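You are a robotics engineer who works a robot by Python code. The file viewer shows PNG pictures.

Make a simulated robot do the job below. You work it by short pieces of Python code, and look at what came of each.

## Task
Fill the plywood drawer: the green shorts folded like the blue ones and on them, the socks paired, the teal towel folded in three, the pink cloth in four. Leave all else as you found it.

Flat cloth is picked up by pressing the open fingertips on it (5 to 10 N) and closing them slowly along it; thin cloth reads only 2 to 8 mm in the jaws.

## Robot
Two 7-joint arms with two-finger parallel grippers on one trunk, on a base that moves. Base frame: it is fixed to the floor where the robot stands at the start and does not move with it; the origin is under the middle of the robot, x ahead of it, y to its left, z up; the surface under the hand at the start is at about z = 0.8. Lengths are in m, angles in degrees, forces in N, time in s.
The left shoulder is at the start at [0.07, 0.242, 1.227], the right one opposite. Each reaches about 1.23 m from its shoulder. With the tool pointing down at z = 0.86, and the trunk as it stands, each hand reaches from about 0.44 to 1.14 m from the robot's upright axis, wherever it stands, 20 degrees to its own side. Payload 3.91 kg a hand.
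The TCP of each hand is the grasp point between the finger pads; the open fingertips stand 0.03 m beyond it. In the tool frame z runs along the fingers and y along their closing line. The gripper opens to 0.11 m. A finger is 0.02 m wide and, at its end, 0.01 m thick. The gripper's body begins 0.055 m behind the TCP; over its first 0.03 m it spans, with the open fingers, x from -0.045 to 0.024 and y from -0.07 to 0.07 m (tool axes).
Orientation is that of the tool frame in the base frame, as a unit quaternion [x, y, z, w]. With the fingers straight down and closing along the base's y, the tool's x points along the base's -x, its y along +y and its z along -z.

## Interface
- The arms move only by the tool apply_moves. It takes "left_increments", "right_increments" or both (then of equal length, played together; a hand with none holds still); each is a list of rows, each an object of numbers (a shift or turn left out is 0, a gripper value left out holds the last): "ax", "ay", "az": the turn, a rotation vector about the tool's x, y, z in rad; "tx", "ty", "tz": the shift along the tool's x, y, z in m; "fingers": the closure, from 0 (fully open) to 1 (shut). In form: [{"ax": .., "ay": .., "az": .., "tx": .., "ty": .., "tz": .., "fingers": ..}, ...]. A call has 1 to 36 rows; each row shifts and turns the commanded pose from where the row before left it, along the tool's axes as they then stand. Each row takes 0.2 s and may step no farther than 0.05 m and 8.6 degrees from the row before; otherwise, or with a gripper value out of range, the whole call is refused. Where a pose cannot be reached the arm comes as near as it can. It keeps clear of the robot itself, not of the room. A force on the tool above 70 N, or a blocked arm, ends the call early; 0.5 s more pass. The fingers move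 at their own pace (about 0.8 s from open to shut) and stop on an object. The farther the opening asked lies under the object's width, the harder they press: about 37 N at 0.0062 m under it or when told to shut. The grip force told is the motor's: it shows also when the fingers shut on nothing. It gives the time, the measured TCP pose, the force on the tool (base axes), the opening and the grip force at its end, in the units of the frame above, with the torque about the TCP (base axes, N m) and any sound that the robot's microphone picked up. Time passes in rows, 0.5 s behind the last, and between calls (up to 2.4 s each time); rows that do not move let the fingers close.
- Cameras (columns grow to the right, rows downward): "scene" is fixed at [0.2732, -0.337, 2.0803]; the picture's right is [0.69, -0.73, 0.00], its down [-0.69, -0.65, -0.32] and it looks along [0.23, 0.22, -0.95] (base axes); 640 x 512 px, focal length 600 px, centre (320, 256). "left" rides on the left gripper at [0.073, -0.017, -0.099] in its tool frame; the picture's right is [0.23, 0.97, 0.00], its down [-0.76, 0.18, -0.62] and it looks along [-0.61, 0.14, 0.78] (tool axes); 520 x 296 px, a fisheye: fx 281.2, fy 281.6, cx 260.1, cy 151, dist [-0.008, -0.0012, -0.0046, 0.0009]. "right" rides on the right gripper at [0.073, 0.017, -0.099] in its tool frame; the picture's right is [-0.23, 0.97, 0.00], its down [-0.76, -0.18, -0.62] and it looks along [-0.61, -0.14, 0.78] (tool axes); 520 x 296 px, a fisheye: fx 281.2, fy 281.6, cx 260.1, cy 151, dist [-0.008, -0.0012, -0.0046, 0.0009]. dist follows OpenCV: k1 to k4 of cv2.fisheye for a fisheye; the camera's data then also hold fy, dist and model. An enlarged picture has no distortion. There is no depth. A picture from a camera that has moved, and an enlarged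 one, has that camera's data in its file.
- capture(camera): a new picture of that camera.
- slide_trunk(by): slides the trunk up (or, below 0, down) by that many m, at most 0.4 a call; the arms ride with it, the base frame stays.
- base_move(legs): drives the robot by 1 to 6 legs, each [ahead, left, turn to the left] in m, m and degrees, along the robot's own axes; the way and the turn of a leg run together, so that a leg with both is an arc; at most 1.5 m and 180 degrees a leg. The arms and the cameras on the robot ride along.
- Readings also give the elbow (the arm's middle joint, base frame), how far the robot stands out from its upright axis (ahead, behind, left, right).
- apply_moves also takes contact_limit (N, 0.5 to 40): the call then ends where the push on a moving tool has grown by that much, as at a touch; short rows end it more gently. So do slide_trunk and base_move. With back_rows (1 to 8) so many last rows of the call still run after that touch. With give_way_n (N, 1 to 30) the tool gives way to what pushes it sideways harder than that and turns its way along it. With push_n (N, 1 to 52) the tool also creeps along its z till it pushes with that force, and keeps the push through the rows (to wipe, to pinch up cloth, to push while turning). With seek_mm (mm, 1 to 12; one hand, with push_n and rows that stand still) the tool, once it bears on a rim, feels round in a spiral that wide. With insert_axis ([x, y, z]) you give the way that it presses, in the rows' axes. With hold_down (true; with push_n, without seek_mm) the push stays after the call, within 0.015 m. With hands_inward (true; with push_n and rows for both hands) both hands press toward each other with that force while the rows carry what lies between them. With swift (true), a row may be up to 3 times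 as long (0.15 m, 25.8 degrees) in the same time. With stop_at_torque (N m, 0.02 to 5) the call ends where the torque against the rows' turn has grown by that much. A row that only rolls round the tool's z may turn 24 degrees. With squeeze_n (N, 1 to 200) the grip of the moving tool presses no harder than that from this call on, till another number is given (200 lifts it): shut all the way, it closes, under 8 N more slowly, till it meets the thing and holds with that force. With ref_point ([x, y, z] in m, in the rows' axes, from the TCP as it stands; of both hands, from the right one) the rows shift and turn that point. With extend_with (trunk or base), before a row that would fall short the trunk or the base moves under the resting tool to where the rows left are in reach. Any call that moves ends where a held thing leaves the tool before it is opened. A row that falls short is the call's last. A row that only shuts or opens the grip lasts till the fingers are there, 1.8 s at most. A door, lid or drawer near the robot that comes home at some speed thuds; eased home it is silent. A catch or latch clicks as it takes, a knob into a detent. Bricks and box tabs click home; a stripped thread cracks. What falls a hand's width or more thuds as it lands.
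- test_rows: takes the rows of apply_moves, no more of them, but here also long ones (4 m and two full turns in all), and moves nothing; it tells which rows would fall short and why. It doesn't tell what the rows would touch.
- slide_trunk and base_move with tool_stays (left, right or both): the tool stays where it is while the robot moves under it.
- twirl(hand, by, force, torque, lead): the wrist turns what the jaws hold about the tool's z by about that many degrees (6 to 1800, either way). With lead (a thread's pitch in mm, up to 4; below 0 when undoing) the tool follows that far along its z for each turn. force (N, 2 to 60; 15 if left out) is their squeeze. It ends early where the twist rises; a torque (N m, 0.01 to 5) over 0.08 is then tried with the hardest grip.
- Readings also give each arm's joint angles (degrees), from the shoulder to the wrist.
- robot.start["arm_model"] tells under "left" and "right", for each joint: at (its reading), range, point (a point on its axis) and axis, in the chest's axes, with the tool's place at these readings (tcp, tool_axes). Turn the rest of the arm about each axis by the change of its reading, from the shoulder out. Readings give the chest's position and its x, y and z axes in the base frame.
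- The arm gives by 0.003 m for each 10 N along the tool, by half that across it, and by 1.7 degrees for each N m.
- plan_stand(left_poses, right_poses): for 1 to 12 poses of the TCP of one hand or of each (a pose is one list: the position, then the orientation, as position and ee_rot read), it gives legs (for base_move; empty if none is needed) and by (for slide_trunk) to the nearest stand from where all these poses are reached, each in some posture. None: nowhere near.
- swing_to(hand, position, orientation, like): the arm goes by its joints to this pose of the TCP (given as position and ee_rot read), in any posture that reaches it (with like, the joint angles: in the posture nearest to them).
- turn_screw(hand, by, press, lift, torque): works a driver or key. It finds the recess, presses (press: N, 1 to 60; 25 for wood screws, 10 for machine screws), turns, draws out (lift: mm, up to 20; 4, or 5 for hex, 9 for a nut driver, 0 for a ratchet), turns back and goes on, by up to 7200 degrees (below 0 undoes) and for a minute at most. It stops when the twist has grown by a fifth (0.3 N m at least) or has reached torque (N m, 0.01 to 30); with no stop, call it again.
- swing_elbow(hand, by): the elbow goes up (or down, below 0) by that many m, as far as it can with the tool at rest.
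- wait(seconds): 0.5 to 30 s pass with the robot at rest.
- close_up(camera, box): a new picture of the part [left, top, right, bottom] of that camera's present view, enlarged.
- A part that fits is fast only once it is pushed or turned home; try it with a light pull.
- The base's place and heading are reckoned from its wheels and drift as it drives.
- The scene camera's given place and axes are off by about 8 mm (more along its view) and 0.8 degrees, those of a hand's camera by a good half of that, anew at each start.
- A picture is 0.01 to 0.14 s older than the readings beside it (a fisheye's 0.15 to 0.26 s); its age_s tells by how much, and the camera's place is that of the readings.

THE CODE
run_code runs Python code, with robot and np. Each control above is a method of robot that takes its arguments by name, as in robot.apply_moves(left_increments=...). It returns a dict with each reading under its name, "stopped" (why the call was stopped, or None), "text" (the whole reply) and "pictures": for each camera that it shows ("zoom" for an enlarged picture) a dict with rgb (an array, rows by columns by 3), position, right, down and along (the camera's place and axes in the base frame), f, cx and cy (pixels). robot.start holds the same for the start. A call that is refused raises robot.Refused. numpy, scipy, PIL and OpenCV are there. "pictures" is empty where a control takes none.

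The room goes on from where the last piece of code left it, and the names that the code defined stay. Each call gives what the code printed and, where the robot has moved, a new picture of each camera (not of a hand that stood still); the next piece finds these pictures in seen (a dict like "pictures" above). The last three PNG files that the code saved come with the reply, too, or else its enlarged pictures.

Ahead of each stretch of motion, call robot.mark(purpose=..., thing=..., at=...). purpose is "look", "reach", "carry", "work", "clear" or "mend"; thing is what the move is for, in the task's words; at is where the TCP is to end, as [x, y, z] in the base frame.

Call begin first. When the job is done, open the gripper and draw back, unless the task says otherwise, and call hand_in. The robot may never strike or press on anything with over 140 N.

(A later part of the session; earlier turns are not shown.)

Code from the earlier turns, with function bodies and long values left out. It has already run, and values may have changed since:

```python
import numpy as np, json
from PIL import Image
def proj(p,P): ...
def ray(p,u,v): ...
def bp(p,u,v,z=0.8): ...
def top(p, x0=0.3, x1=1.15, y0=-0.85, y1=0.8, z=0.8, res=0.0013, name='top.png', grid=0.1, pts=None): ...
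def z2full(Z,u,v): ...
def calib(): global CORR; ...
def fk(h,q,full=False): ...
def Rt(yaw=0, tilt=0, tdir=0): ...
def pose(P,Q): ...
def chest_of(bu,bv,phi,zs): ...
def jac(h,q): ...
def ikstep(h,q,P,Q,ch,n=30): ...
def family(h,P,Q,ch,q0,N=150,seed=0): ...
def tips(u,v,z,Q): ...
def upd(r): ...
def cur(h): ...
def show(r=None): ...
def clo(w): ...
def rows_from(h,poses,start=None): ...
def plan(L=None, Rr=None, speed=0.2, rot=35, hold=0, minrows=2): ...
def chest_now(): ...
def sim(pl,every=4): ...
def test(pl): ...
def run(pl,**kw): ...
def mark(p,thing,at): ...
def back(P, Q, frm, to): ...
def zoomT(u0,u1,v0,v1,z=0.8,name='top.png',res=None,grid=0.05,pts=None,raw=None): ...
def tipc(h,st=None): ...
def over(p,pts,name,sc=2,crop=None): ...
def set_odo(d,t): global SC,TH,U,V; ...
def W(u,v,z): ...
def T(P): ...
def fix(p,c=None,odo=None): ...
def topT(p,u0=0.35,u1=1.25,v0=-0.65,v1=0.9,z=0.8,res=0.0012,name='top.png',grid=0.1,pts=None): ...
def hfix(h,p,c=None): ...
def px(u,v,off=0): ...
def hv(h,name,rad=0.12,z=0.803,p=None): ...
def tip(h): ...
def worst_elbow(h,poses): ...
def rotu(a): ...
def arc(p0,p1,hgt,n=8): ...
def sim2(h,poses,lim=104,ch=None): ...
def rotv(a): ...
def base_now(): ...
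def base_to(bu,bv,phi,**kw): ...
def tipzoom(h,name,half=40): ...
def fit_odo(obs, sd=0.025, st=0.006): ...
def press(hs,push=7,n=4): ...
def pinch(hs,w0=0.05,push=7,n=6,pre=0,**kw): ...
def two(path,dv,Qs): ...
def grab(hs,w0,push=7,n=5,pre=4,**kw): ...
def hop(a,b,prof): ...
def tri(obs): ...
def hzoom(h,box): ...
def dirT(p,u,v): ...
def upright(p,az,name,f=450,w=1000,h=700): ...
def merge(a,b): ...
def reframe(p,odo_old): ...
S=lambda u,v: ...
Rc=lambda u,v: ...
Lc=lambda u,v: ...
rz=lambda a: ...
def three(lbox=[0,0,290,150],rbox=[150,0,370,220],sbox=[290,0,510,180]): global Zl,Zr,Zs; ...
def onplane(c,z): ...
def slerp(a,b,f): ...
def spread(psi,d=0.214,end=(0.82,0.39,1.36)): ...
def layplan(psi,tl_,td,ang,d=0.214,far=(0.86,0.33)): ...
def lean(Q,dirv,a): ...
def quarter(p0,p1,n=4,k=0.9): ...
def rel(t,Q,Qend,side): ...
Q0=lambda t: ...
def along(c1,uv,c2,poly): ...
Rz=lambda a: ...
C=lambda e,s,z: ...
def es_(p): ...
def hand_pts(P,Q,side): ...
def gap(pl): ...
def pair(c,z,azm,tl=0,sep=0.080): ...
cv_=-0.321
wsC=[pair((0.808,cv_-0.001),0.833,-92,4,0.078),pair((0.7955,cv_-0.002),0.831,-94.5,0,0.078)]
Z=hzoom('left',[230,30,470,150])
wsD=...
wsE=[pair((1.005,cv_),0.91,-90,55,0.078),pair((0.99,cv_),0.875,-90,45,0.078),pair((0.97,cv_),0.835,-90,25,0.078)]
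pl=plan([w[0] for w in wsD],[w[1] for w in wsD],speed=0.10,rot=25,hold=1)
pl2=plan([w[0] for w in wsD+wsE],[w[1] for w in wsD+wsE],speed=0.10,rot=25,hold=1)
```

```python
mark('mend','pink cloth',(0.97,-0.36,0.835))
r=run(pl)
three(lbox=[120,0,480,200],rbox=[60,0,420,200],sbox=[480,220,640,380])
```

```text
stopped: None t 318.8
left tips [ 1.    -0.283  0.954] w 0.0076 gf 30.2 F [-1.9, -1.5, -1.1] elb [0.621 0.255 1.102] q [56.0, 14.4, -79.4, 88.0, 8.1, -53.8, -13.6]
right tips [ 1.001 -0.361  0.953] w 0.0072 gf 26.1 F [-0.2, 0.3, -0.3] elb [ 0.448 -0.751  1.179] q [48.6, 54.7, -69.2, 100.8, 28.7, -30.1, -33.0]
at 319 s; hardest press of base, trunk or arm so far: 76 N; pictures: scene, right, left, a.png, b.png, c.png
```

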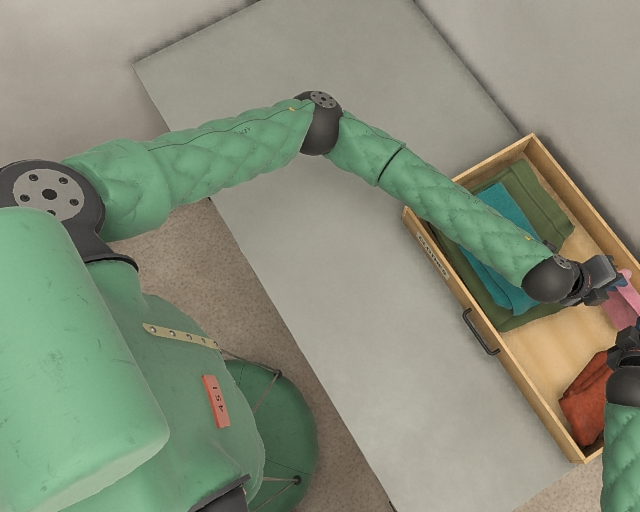

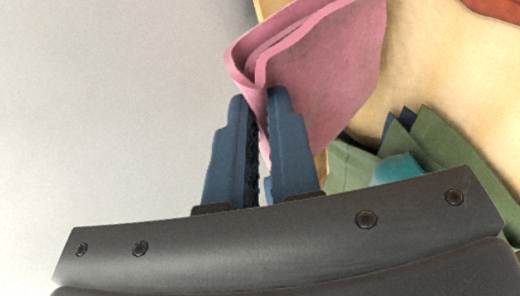

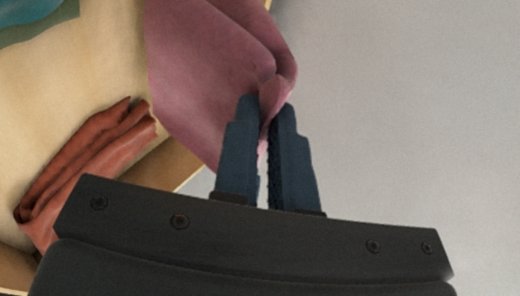

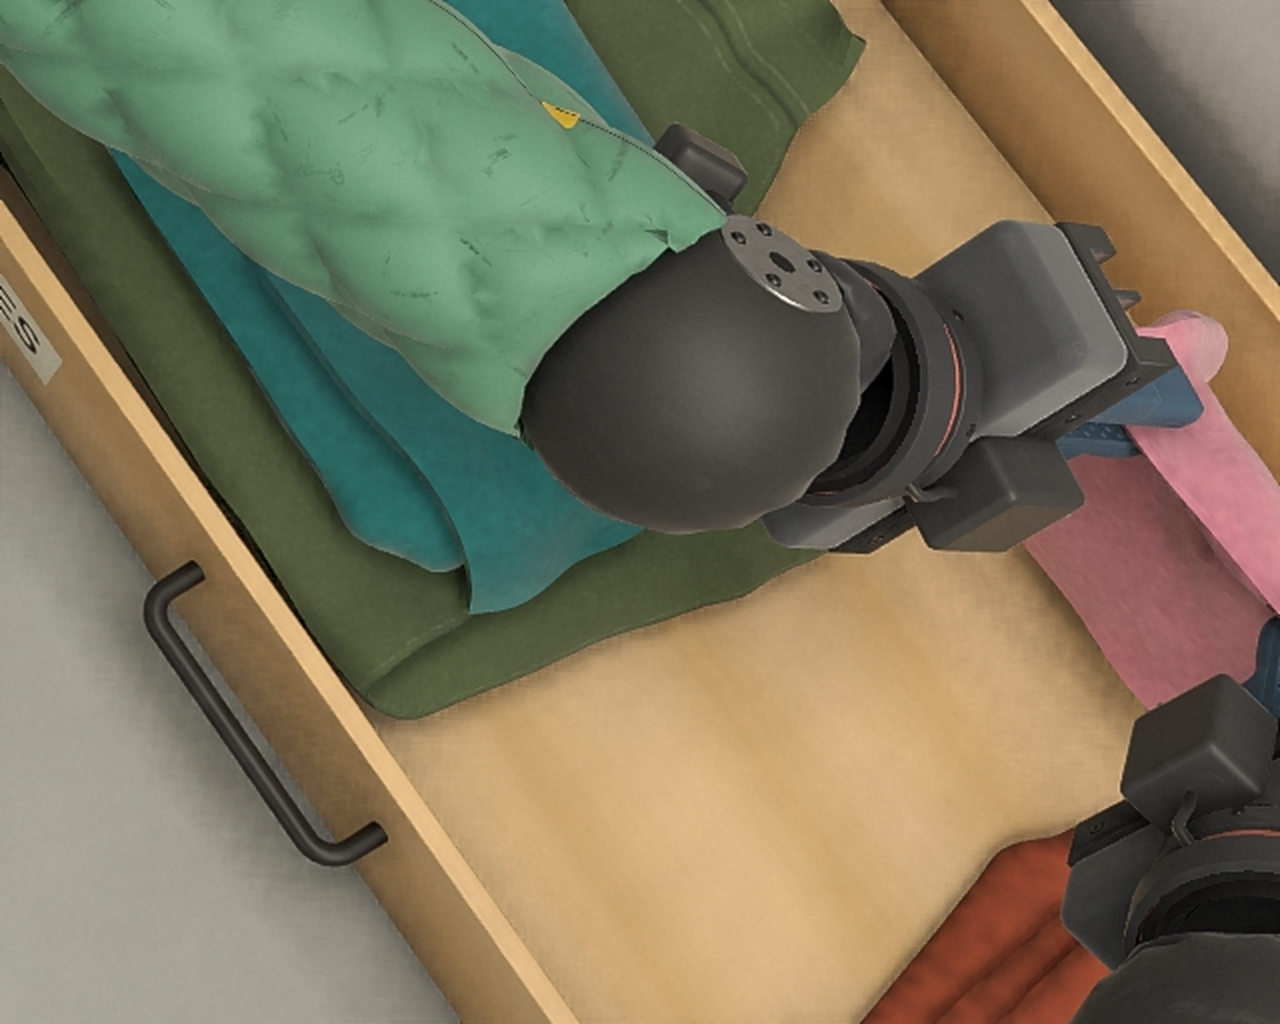

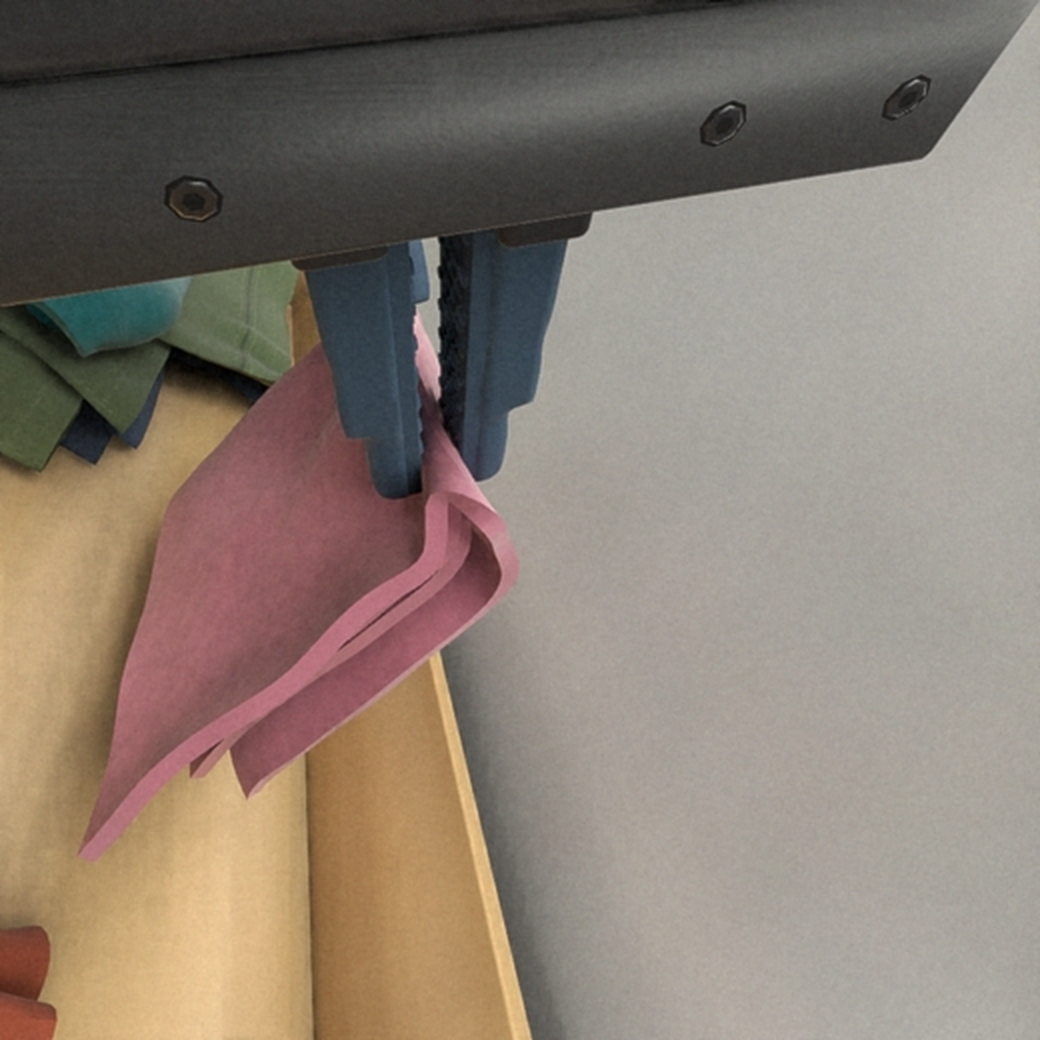

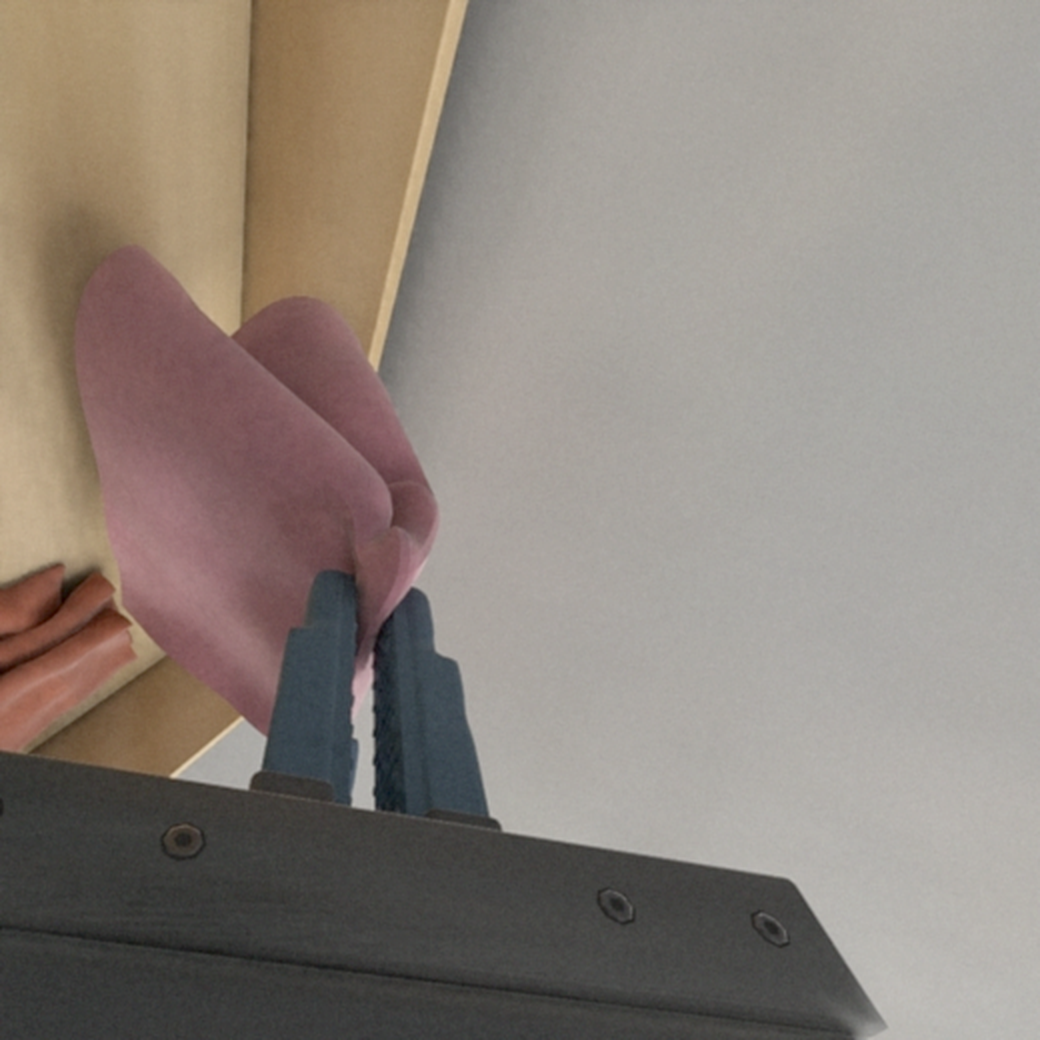

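```python
def bpv(o,v):
    p,a,b=o; P0=T(p['position']); d=T(p['position']+ray(p,a,b))-P0; return (P0+d*(v-P0[1])/d[1]).round(3)
for n_,o,v in (('bottom R',Rc(88,858),-0.402),('bottom R',Rc(88,858),-0.408),('3rd R',Rc(195,775),-0.382),('top R',Rc(248,797),-0.39),('bottom L',Lc(128,250),-0.258),('top L',Lc(295,300),-0.258),('bottom L via R',Rc(172,497),-0.258)):
    print(n_,bpv(o,v))
print(tri([Rc(172,497),Lc(128,250)]),tri([Rc(88,858),Lc(125,605)]))
```

```text
bottom R [ 0.993 -0.402  0.853]
bottom R [ 0.986 -0.408  0.866]
3rd R [ 1.015 -0.382  0.854]
top R [ 1.024 -0.39   0.864]
bottom L [ 1.028 -0.258  0.836]
top L [ 1.054 -0.258  0.877]
bottom L via R [ 1.011 -0.258  0.822]
(array([ 1.019, -0.259,  0.83 ]), [0.0111, 0.0111]) (array([ 1.002, -0.395,  0.839]), [0.0014, 0.0014])
at 319 s; hardest press of base, trunk or arm so far: 76 N; pictures: none, as the robot has not moved
```

```python
cv2=-0.319
wsE=[pair((1.028,cv2),0.945,-90,55,0.078),pair((1.008,cv2),0.921,-90,55,0.078),pair((0.972,cv2),0.898,-90,55,0.078),pair((0.938,cv2),0.868,-90,42,0.078),pair((0.915,cv2),0.838,-90,24,0.078)]
pl=plan([w[0] for w in wsE],[w[1] for w in wsE],speed=0.07,rot=22,hold=0)
ok=test(pl)
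for h,sd in(('left',-1),('right',1)):
    el,qs,es=sim2(h,pl[h]); g=np.array([T(x) for P,Q,_ in pl[h] for x in hand_pts(P,Q,sd)[:-18]]); print(h,el.min(0),g[g[:,2].argmin()],g[:,0].min(),g[:,0].max())
if ok:
    mark('carry','pink cloth',(0.915,-0.358,0.838))
    r=run(pl)
    three(lbox=[120,0,480,200],rbox=[60,0,420,200],sbox=[480,240,640,400])
```

```text
16 rows: every row is in reach
left [0.6   0.238 1.07 ] [ 0.828 -0.228  0.874] 0.7733752863454555 1.0091744262653166
right [ 0.432 -0.755  1.14 ] [ 0.828 -0.41   0.874] 0.773391722443843 1.0091744262653166
stopped: None t 322.6
left tips [ 0.915 -0.28   0.839] w 0.0072 gf 28.9 F [-0.6, -1.3, -0.6] elb [0.61  0.249 1.083] q [53.7, 13.8, -80.1, 84.8, 39.2, -59.5, -21.0]
right tips [ 0.916 -0.358  0.837] w 0.007 gf 24.4 F [0.1, -0.3, -0.8] elb [ 0.466 -0.747  1.194] q [53.8, 54.1, -80.7, 97.7, 61.9, -41.5, -46.4]
at 323 s; hardest press of base, trunk or arm so far: 76 N; pictures: scene, right, left, a.png, b.png, c.png
```

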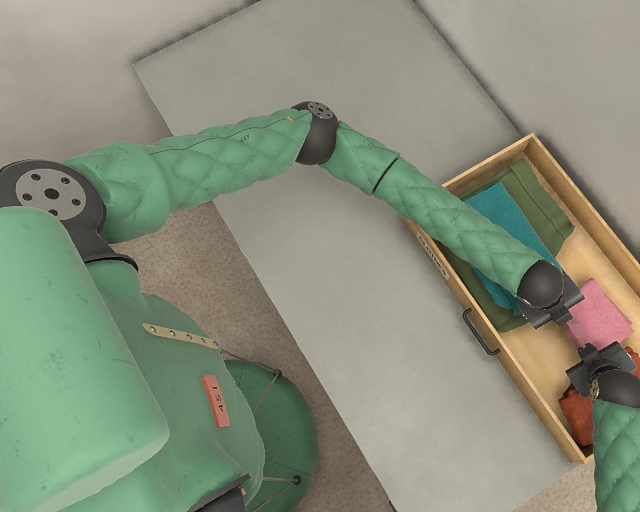

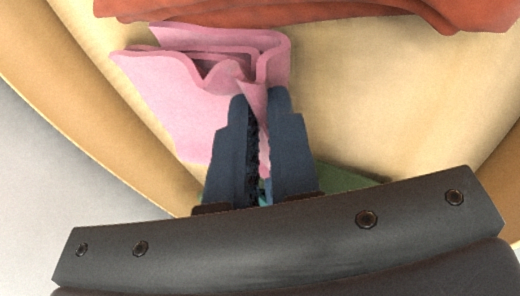

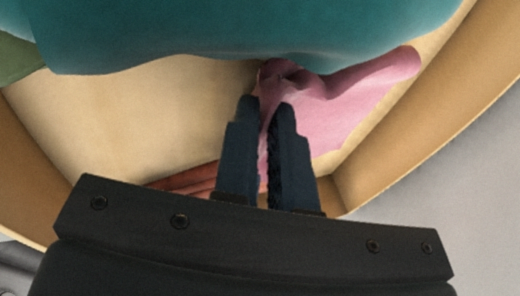

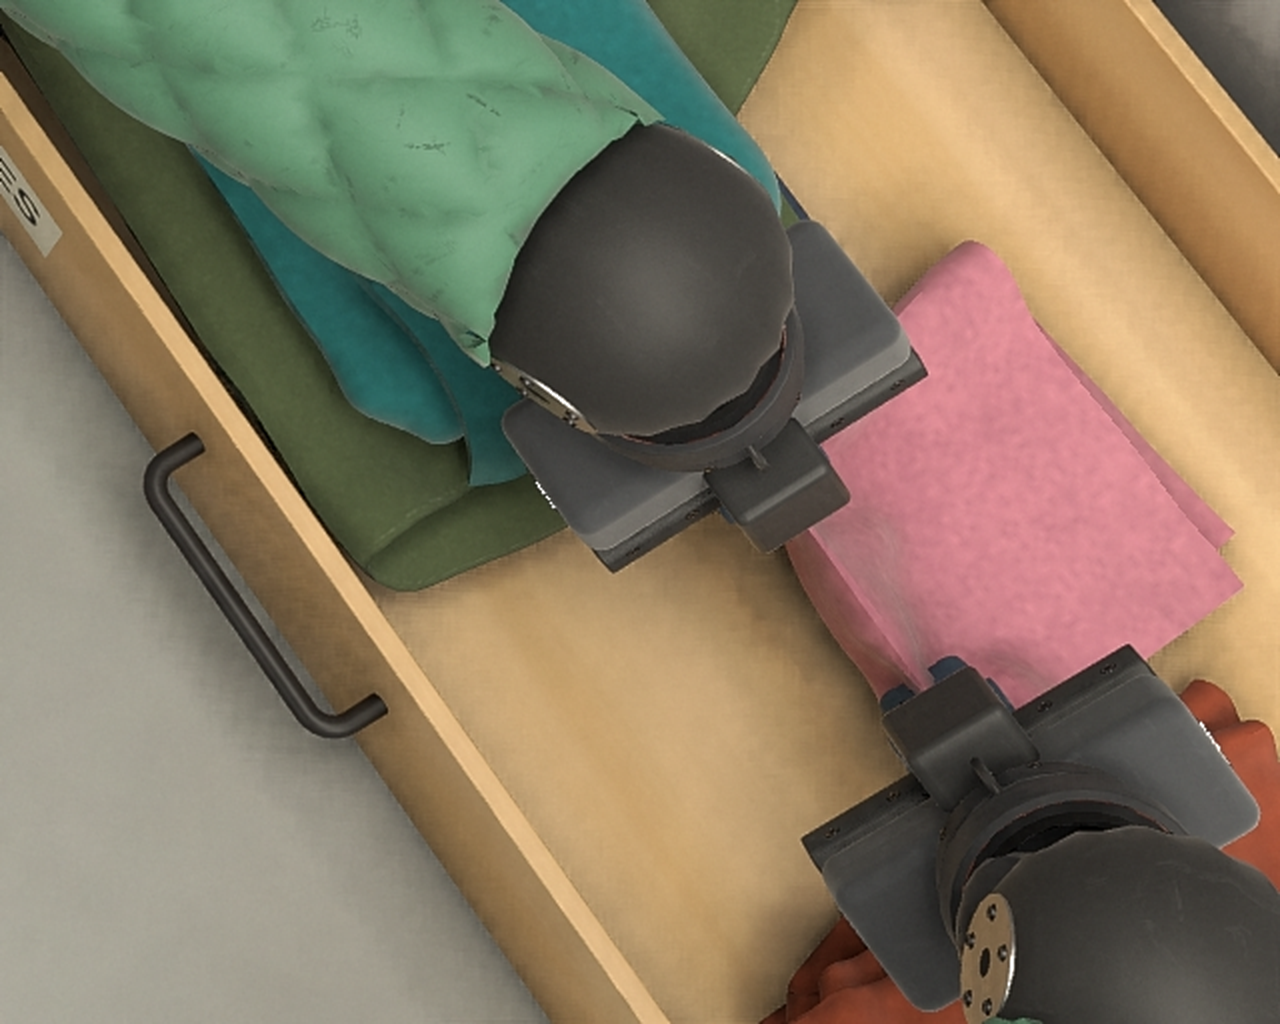

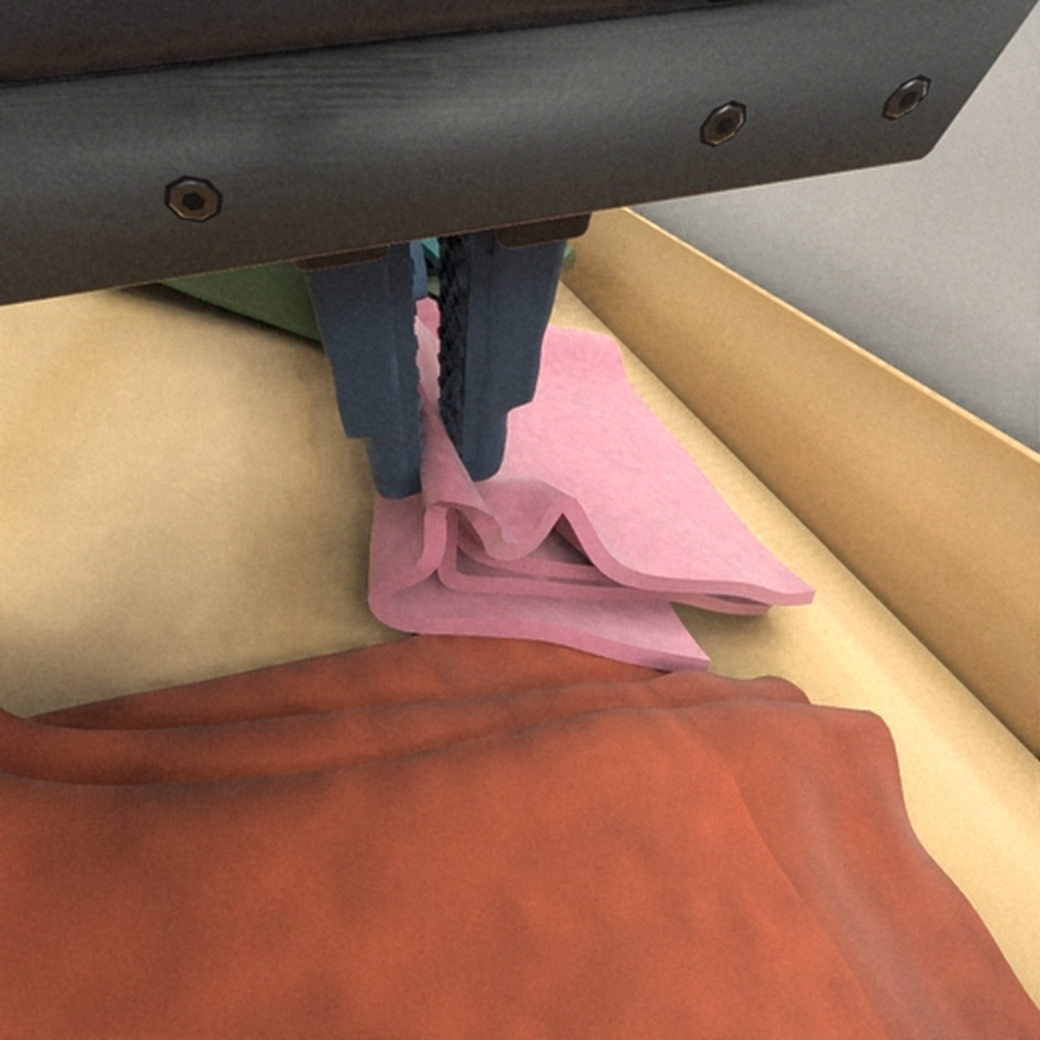

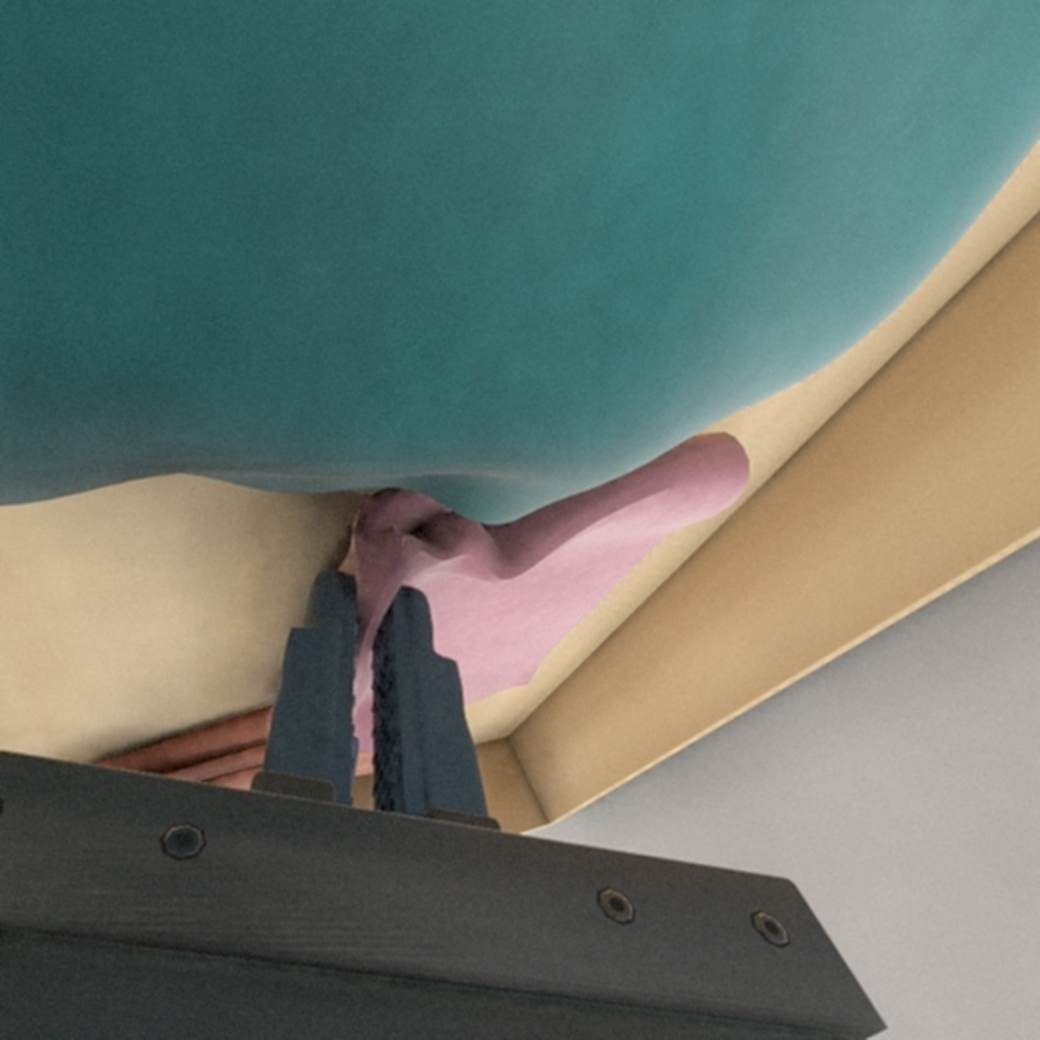

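```python
print('top',tri([S(1243,585),Rc(814,592)]),'2nd',tri([S(1235,535),Rc(772,608)]),'topL',tri([S(975,243),Lc(745,450)]))
for n_,o,z in (('bottom corner',Rc(709,662),0.822),('bottom corner',Rc(709,662),0.817),('bottom far edge',Rc(668,603),0.813),('bulge',Rc(369,600),0.822)):
    print(n_,T(bp(o[0],o[1],o[2],z)))
Z=hzoom('right',[90,0,310,130]); Image.fromarray((255*(Z['rgb']/255.)**1.1).astype(np.uint8)).resize((1200,1200),Image.LANCZOS).rotate(180).save('a.png')
```

```text
top (array([ 1.03 , -0.383,  0.827]), [0.0022, 0.0022]) 2nd (array([ 1.05 , -0.369,  0.803]), [0.0048, 0.0048]) topL (array([ 1.032, -0.247,  0.825]), [0.0002, 0.0002])
bottom corner [ 0.978 -0.4    0.822]
bottom corner [ 0.985 -0.397  0.817]
bottom far edge [ 0.988 -0.377  0.813]
bulge [ 0.9   -0.388  0.822]
at 323 s; hardest press of base, trunk or arm so far: 76 N; pictures: a.png
```

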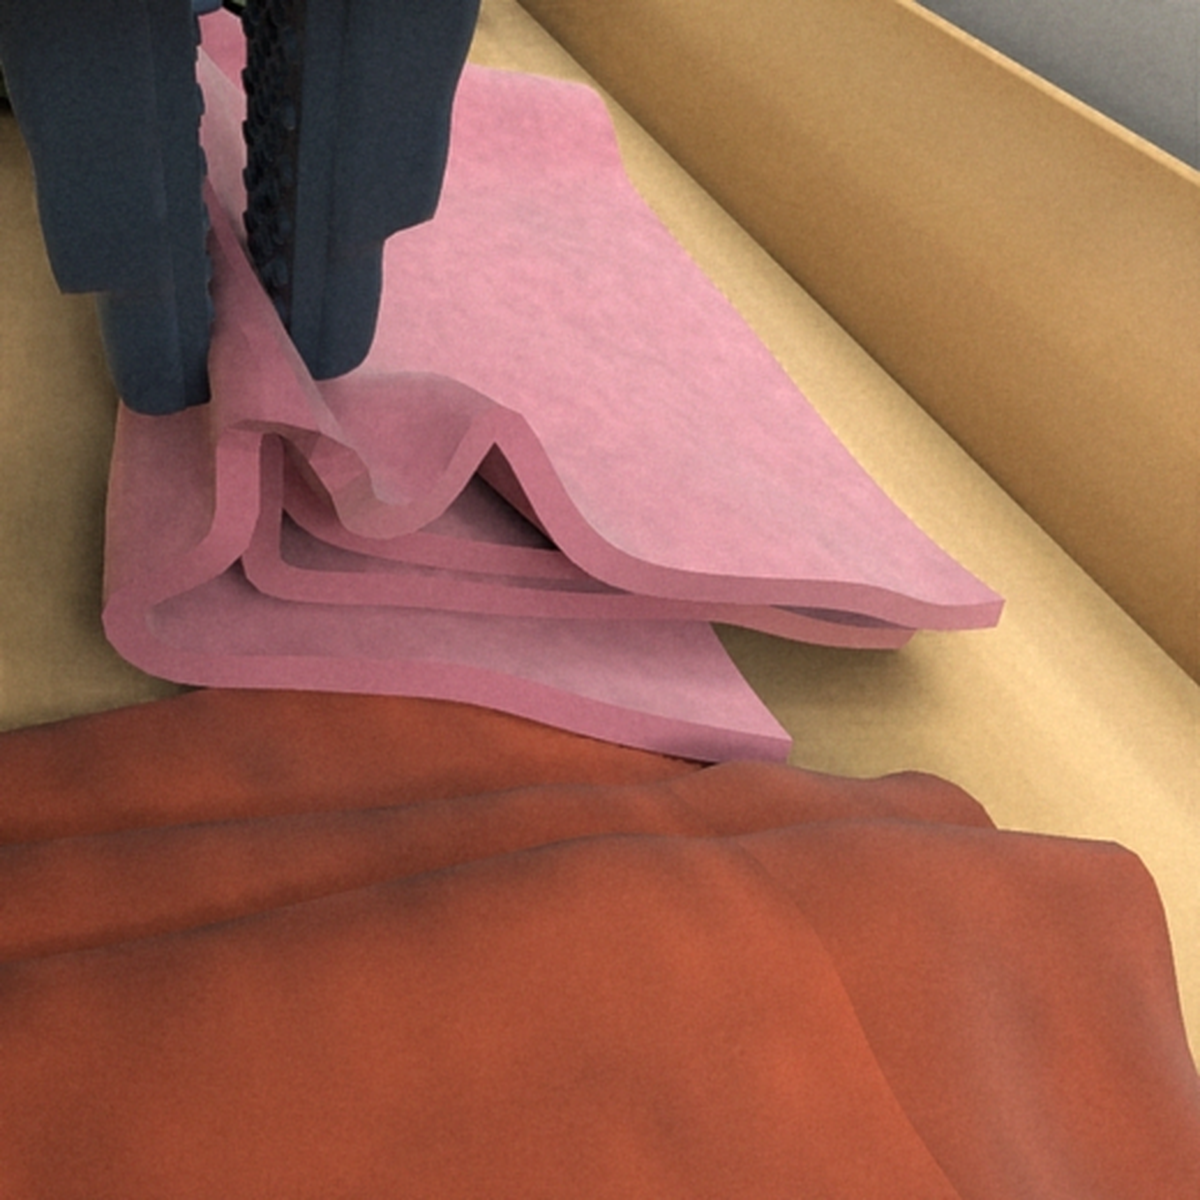

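```python
a_,b_=pair((0.912,cv2),0.842,-90,18,0.078),pair((0.897,cv2),0.843,-90,10,0.078)
pl=plan([a_[0]+(0.026,),b_[0]+(0.03,)],[a_[1]+(0.026,),b_[1]+(0.03,)],speed=0.04,rot=15,hold=1)
pl={h:[(cur(h)[0],cur(h)[1],clo(0.02))]+pl[h] for h in pl}
mark('clear','pink cloth',b_[1][0])
r=run(pl)
three(lbox=[120,0,480,200],rbox=[60,0,420,200],sbox=[480,240,640,400])
```

```text
stopped: None t 324.5
left tips [ 0.897 -0.28   0.844] w 0.0302 gf 0.2 F [-0.7, -0.4, -0.5] elb [0.617 0.24  1.091] q [54.7, 12.6, -77.8, 82.1, 54.4, -65.8, -25.9]
right tips [ 0.897 -0.357  0.843] w 0.0301 gf 0.0 F [-0.3, -1.2, -0.8] elb [ 0.486 -0.738  1.208] q [57.6, 52.8, -82.1, 95.1, 77.2, -52.9, -51.4]
at 325 s; hardest press of base, trunk or arm so far: 76 N; pictures: scene, right, left, a.png, b.png, c.png
```

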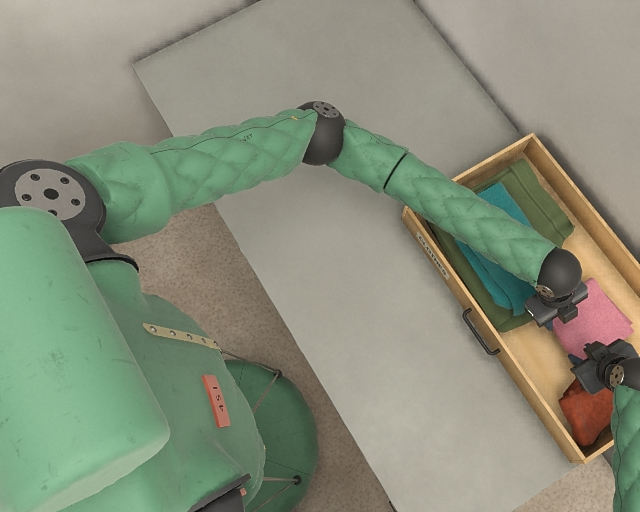

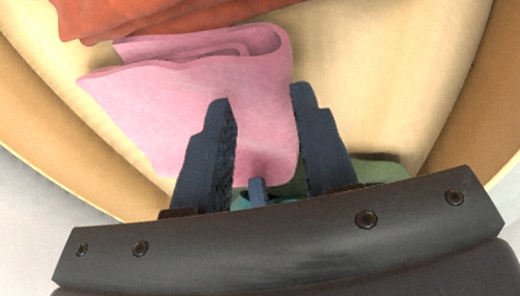

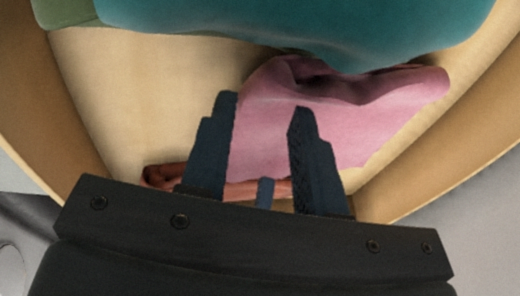

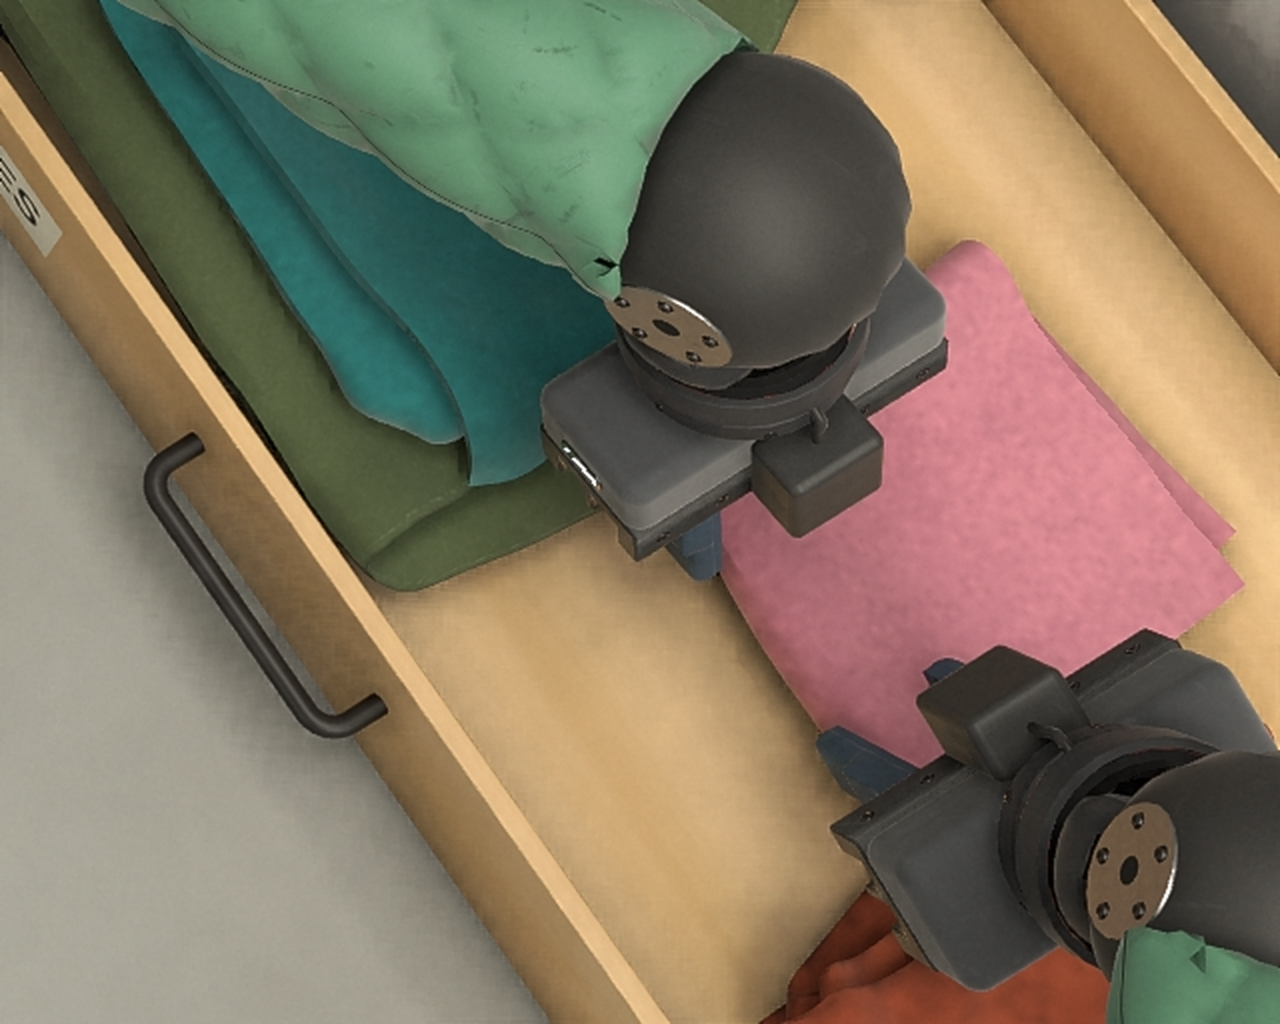

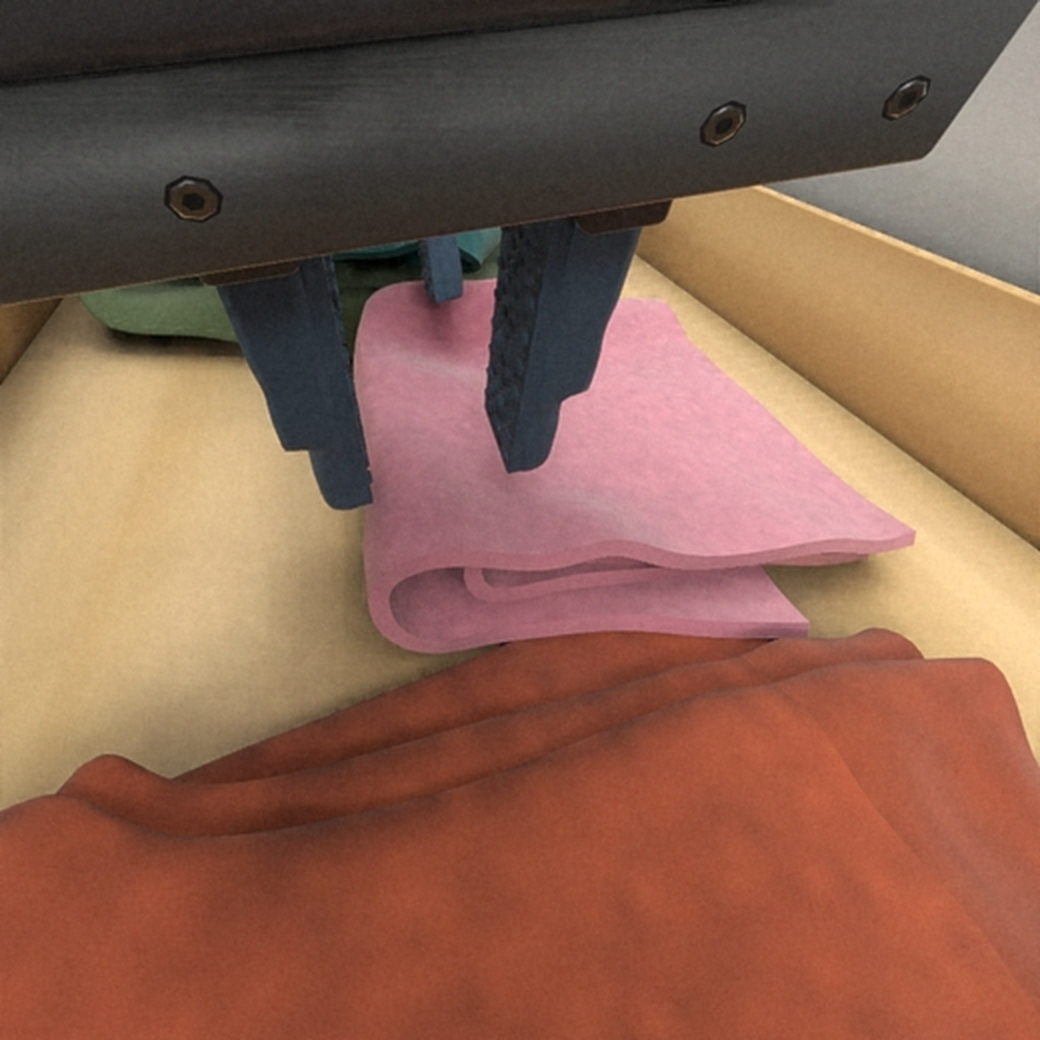

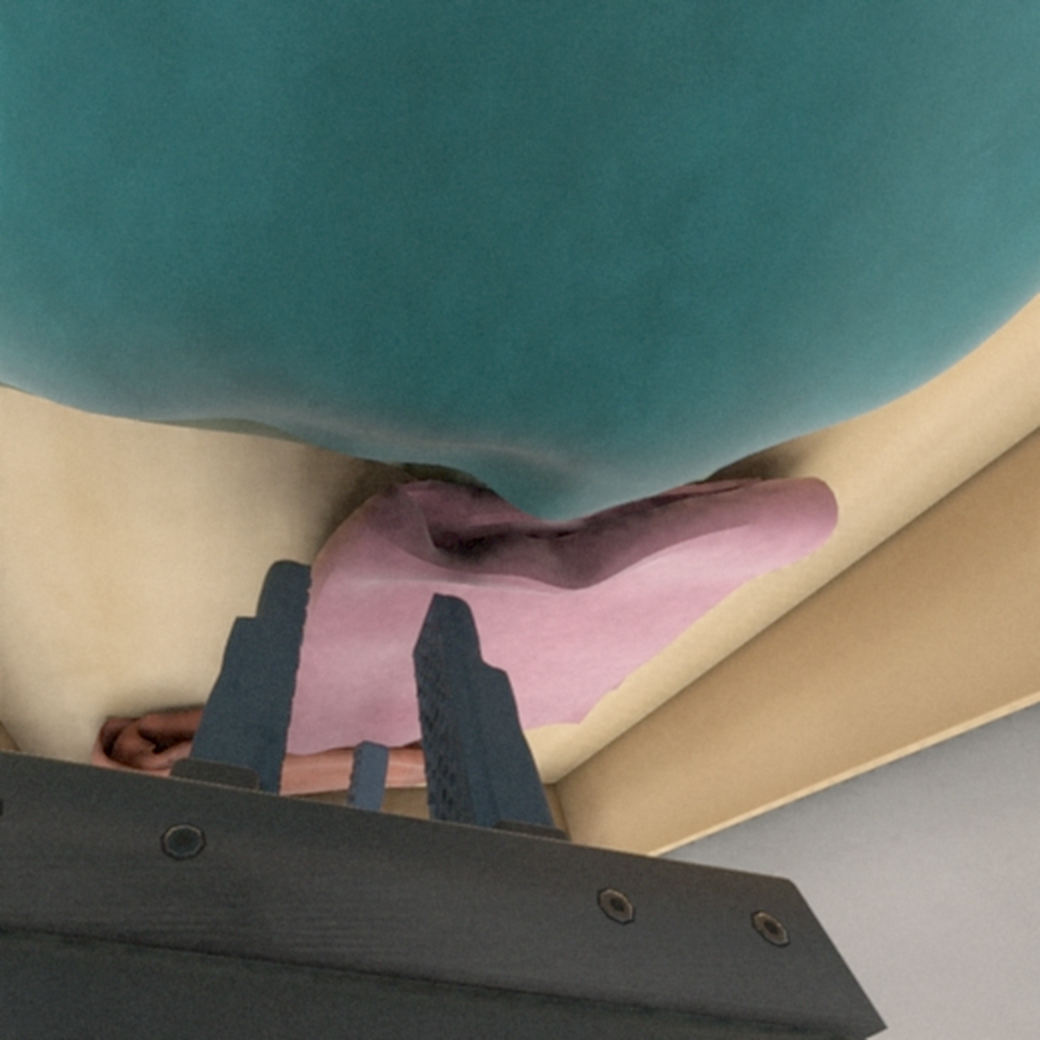

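```python
QLn=cur('left')[1]; QRn=cur('right')[1]
QRv=Rt(90,42,90)
wl=[((0.89,-0.272,0.90),QLn,0.05),((0.84,-0.15,0.99),slerp(QLn,Rt(-60,10,-60),0.5),0.09),((0.76,0.08,1.04),Rt(-60,10,-60),0.11)]
wr=[((0.893,-0.362,0.872),slerp(QRn,QRv,0.3),0.06),((0.885,-0.366,0.89),slerp(QRn,QRv,0.8),0.11),((0.88,-0.368,0.895),QRv,0.11)]
pl=plan(wl,wr,speed=0.2,rot=35); print(gap(pl)); ok=test(pl)
for h,sd in(('left',-1),('right',1)):
    el,qs,es=sim2(h,pl[h]); g=np.array([T(x) for P,Q,_ in pl[h][3:] for x in hand_pts(P,Q,sd)[:-18]]); print(h,el.min(0),el[-1],g[g[:,2].argmin()],g[:,1].min())
```

```text
0.05707057214255066
13 rows: every row is in reach
left [0.492 0.236 1.098] [0.492 0.543 1.195] [ 0.785 -0.188  1.015] -0.2534228115324987
right [ 0.463 -0.756  1.194] [ 0.463 -0.756  1.194] [ 0.881 -0.517  0.921] -0.5435042351804562
at 325 s; hardest press of base, trunk or arm so far: 76 N; pictures: scene
```

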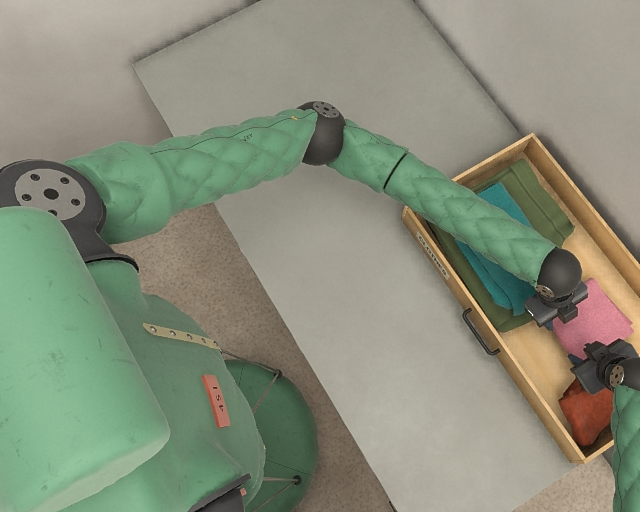

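```python
mark('clear','pink cloth',(0.88,-0.368,0.895))
r=run(pl)
Zr=hzoom('right',[130,20,400,220]); Image.fromarray((255*(Zr['rgb']/255.)**0.7).astype(np.uint8)).resize((1300,1300),Image.LANCZOS).rotate(180).save('b.png')
zoomT(0.72,1.14,-0.56,0.12,z=0.835,name='a.png',raw='c.png')
```

```text
stopped: None t 327.6
left tips [0.761 0.081 1.039] w 0.11 gf 0.0 F [0.0, 0.1, 0.2] elb [0.489 0.549 1.198] q [55.8, 50.2, -65.1, 121.8, 69.4, -88.5, 4.8]
right tips [ 0.88  -0.368  0.894] w 0.1098 gf 0.1 F [-0.8, -1.6, -1.6] elb [ 0.455 -0.757  1.201] q [52.7, 55.8, -73.0, 90.3, 110.2, -56.5, -72.9]
Traceback (most recent call last):
  File "code129", line 5, in <module>
    zoomT(0.72,1.14,-0.56,0.12,z=0.835,name='a.png',raw='c.png')
    ~~~~~^^^^^^^^^^^^^^^^^^^^^^^^^^^^^^^^^^^^^^^^^^^^^^^^^^^^^^^
  File "code10", line 6, in zoomT
    topT(Z,u0,u1,v0,v1,z,res or max(u1-u0,v1-v0)/900,name,grid,pts); return Z
    ~~~~^^^^^^^^^^^^^^^^^^^^^^^^^^^^^^^^^^^^^^^^^^^^^^^^^^^^^^^^^^^
  File "code12", line 17, in topT
    img=cv2.remap(np.ascontiguousarray(p['rgb']),uv[...,0]-0.5,uv[...,1]-0.5,cv2.INTER_CUBIC)
        ^^^^^^^^^
AttributeError: 'float' object has no attribute 'remap'. Did you mean: 'real'?
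at 328 s; hardest press of base, trunk or arm so far: 76 N; pictures: scene, right, left, b.png, c.png
```

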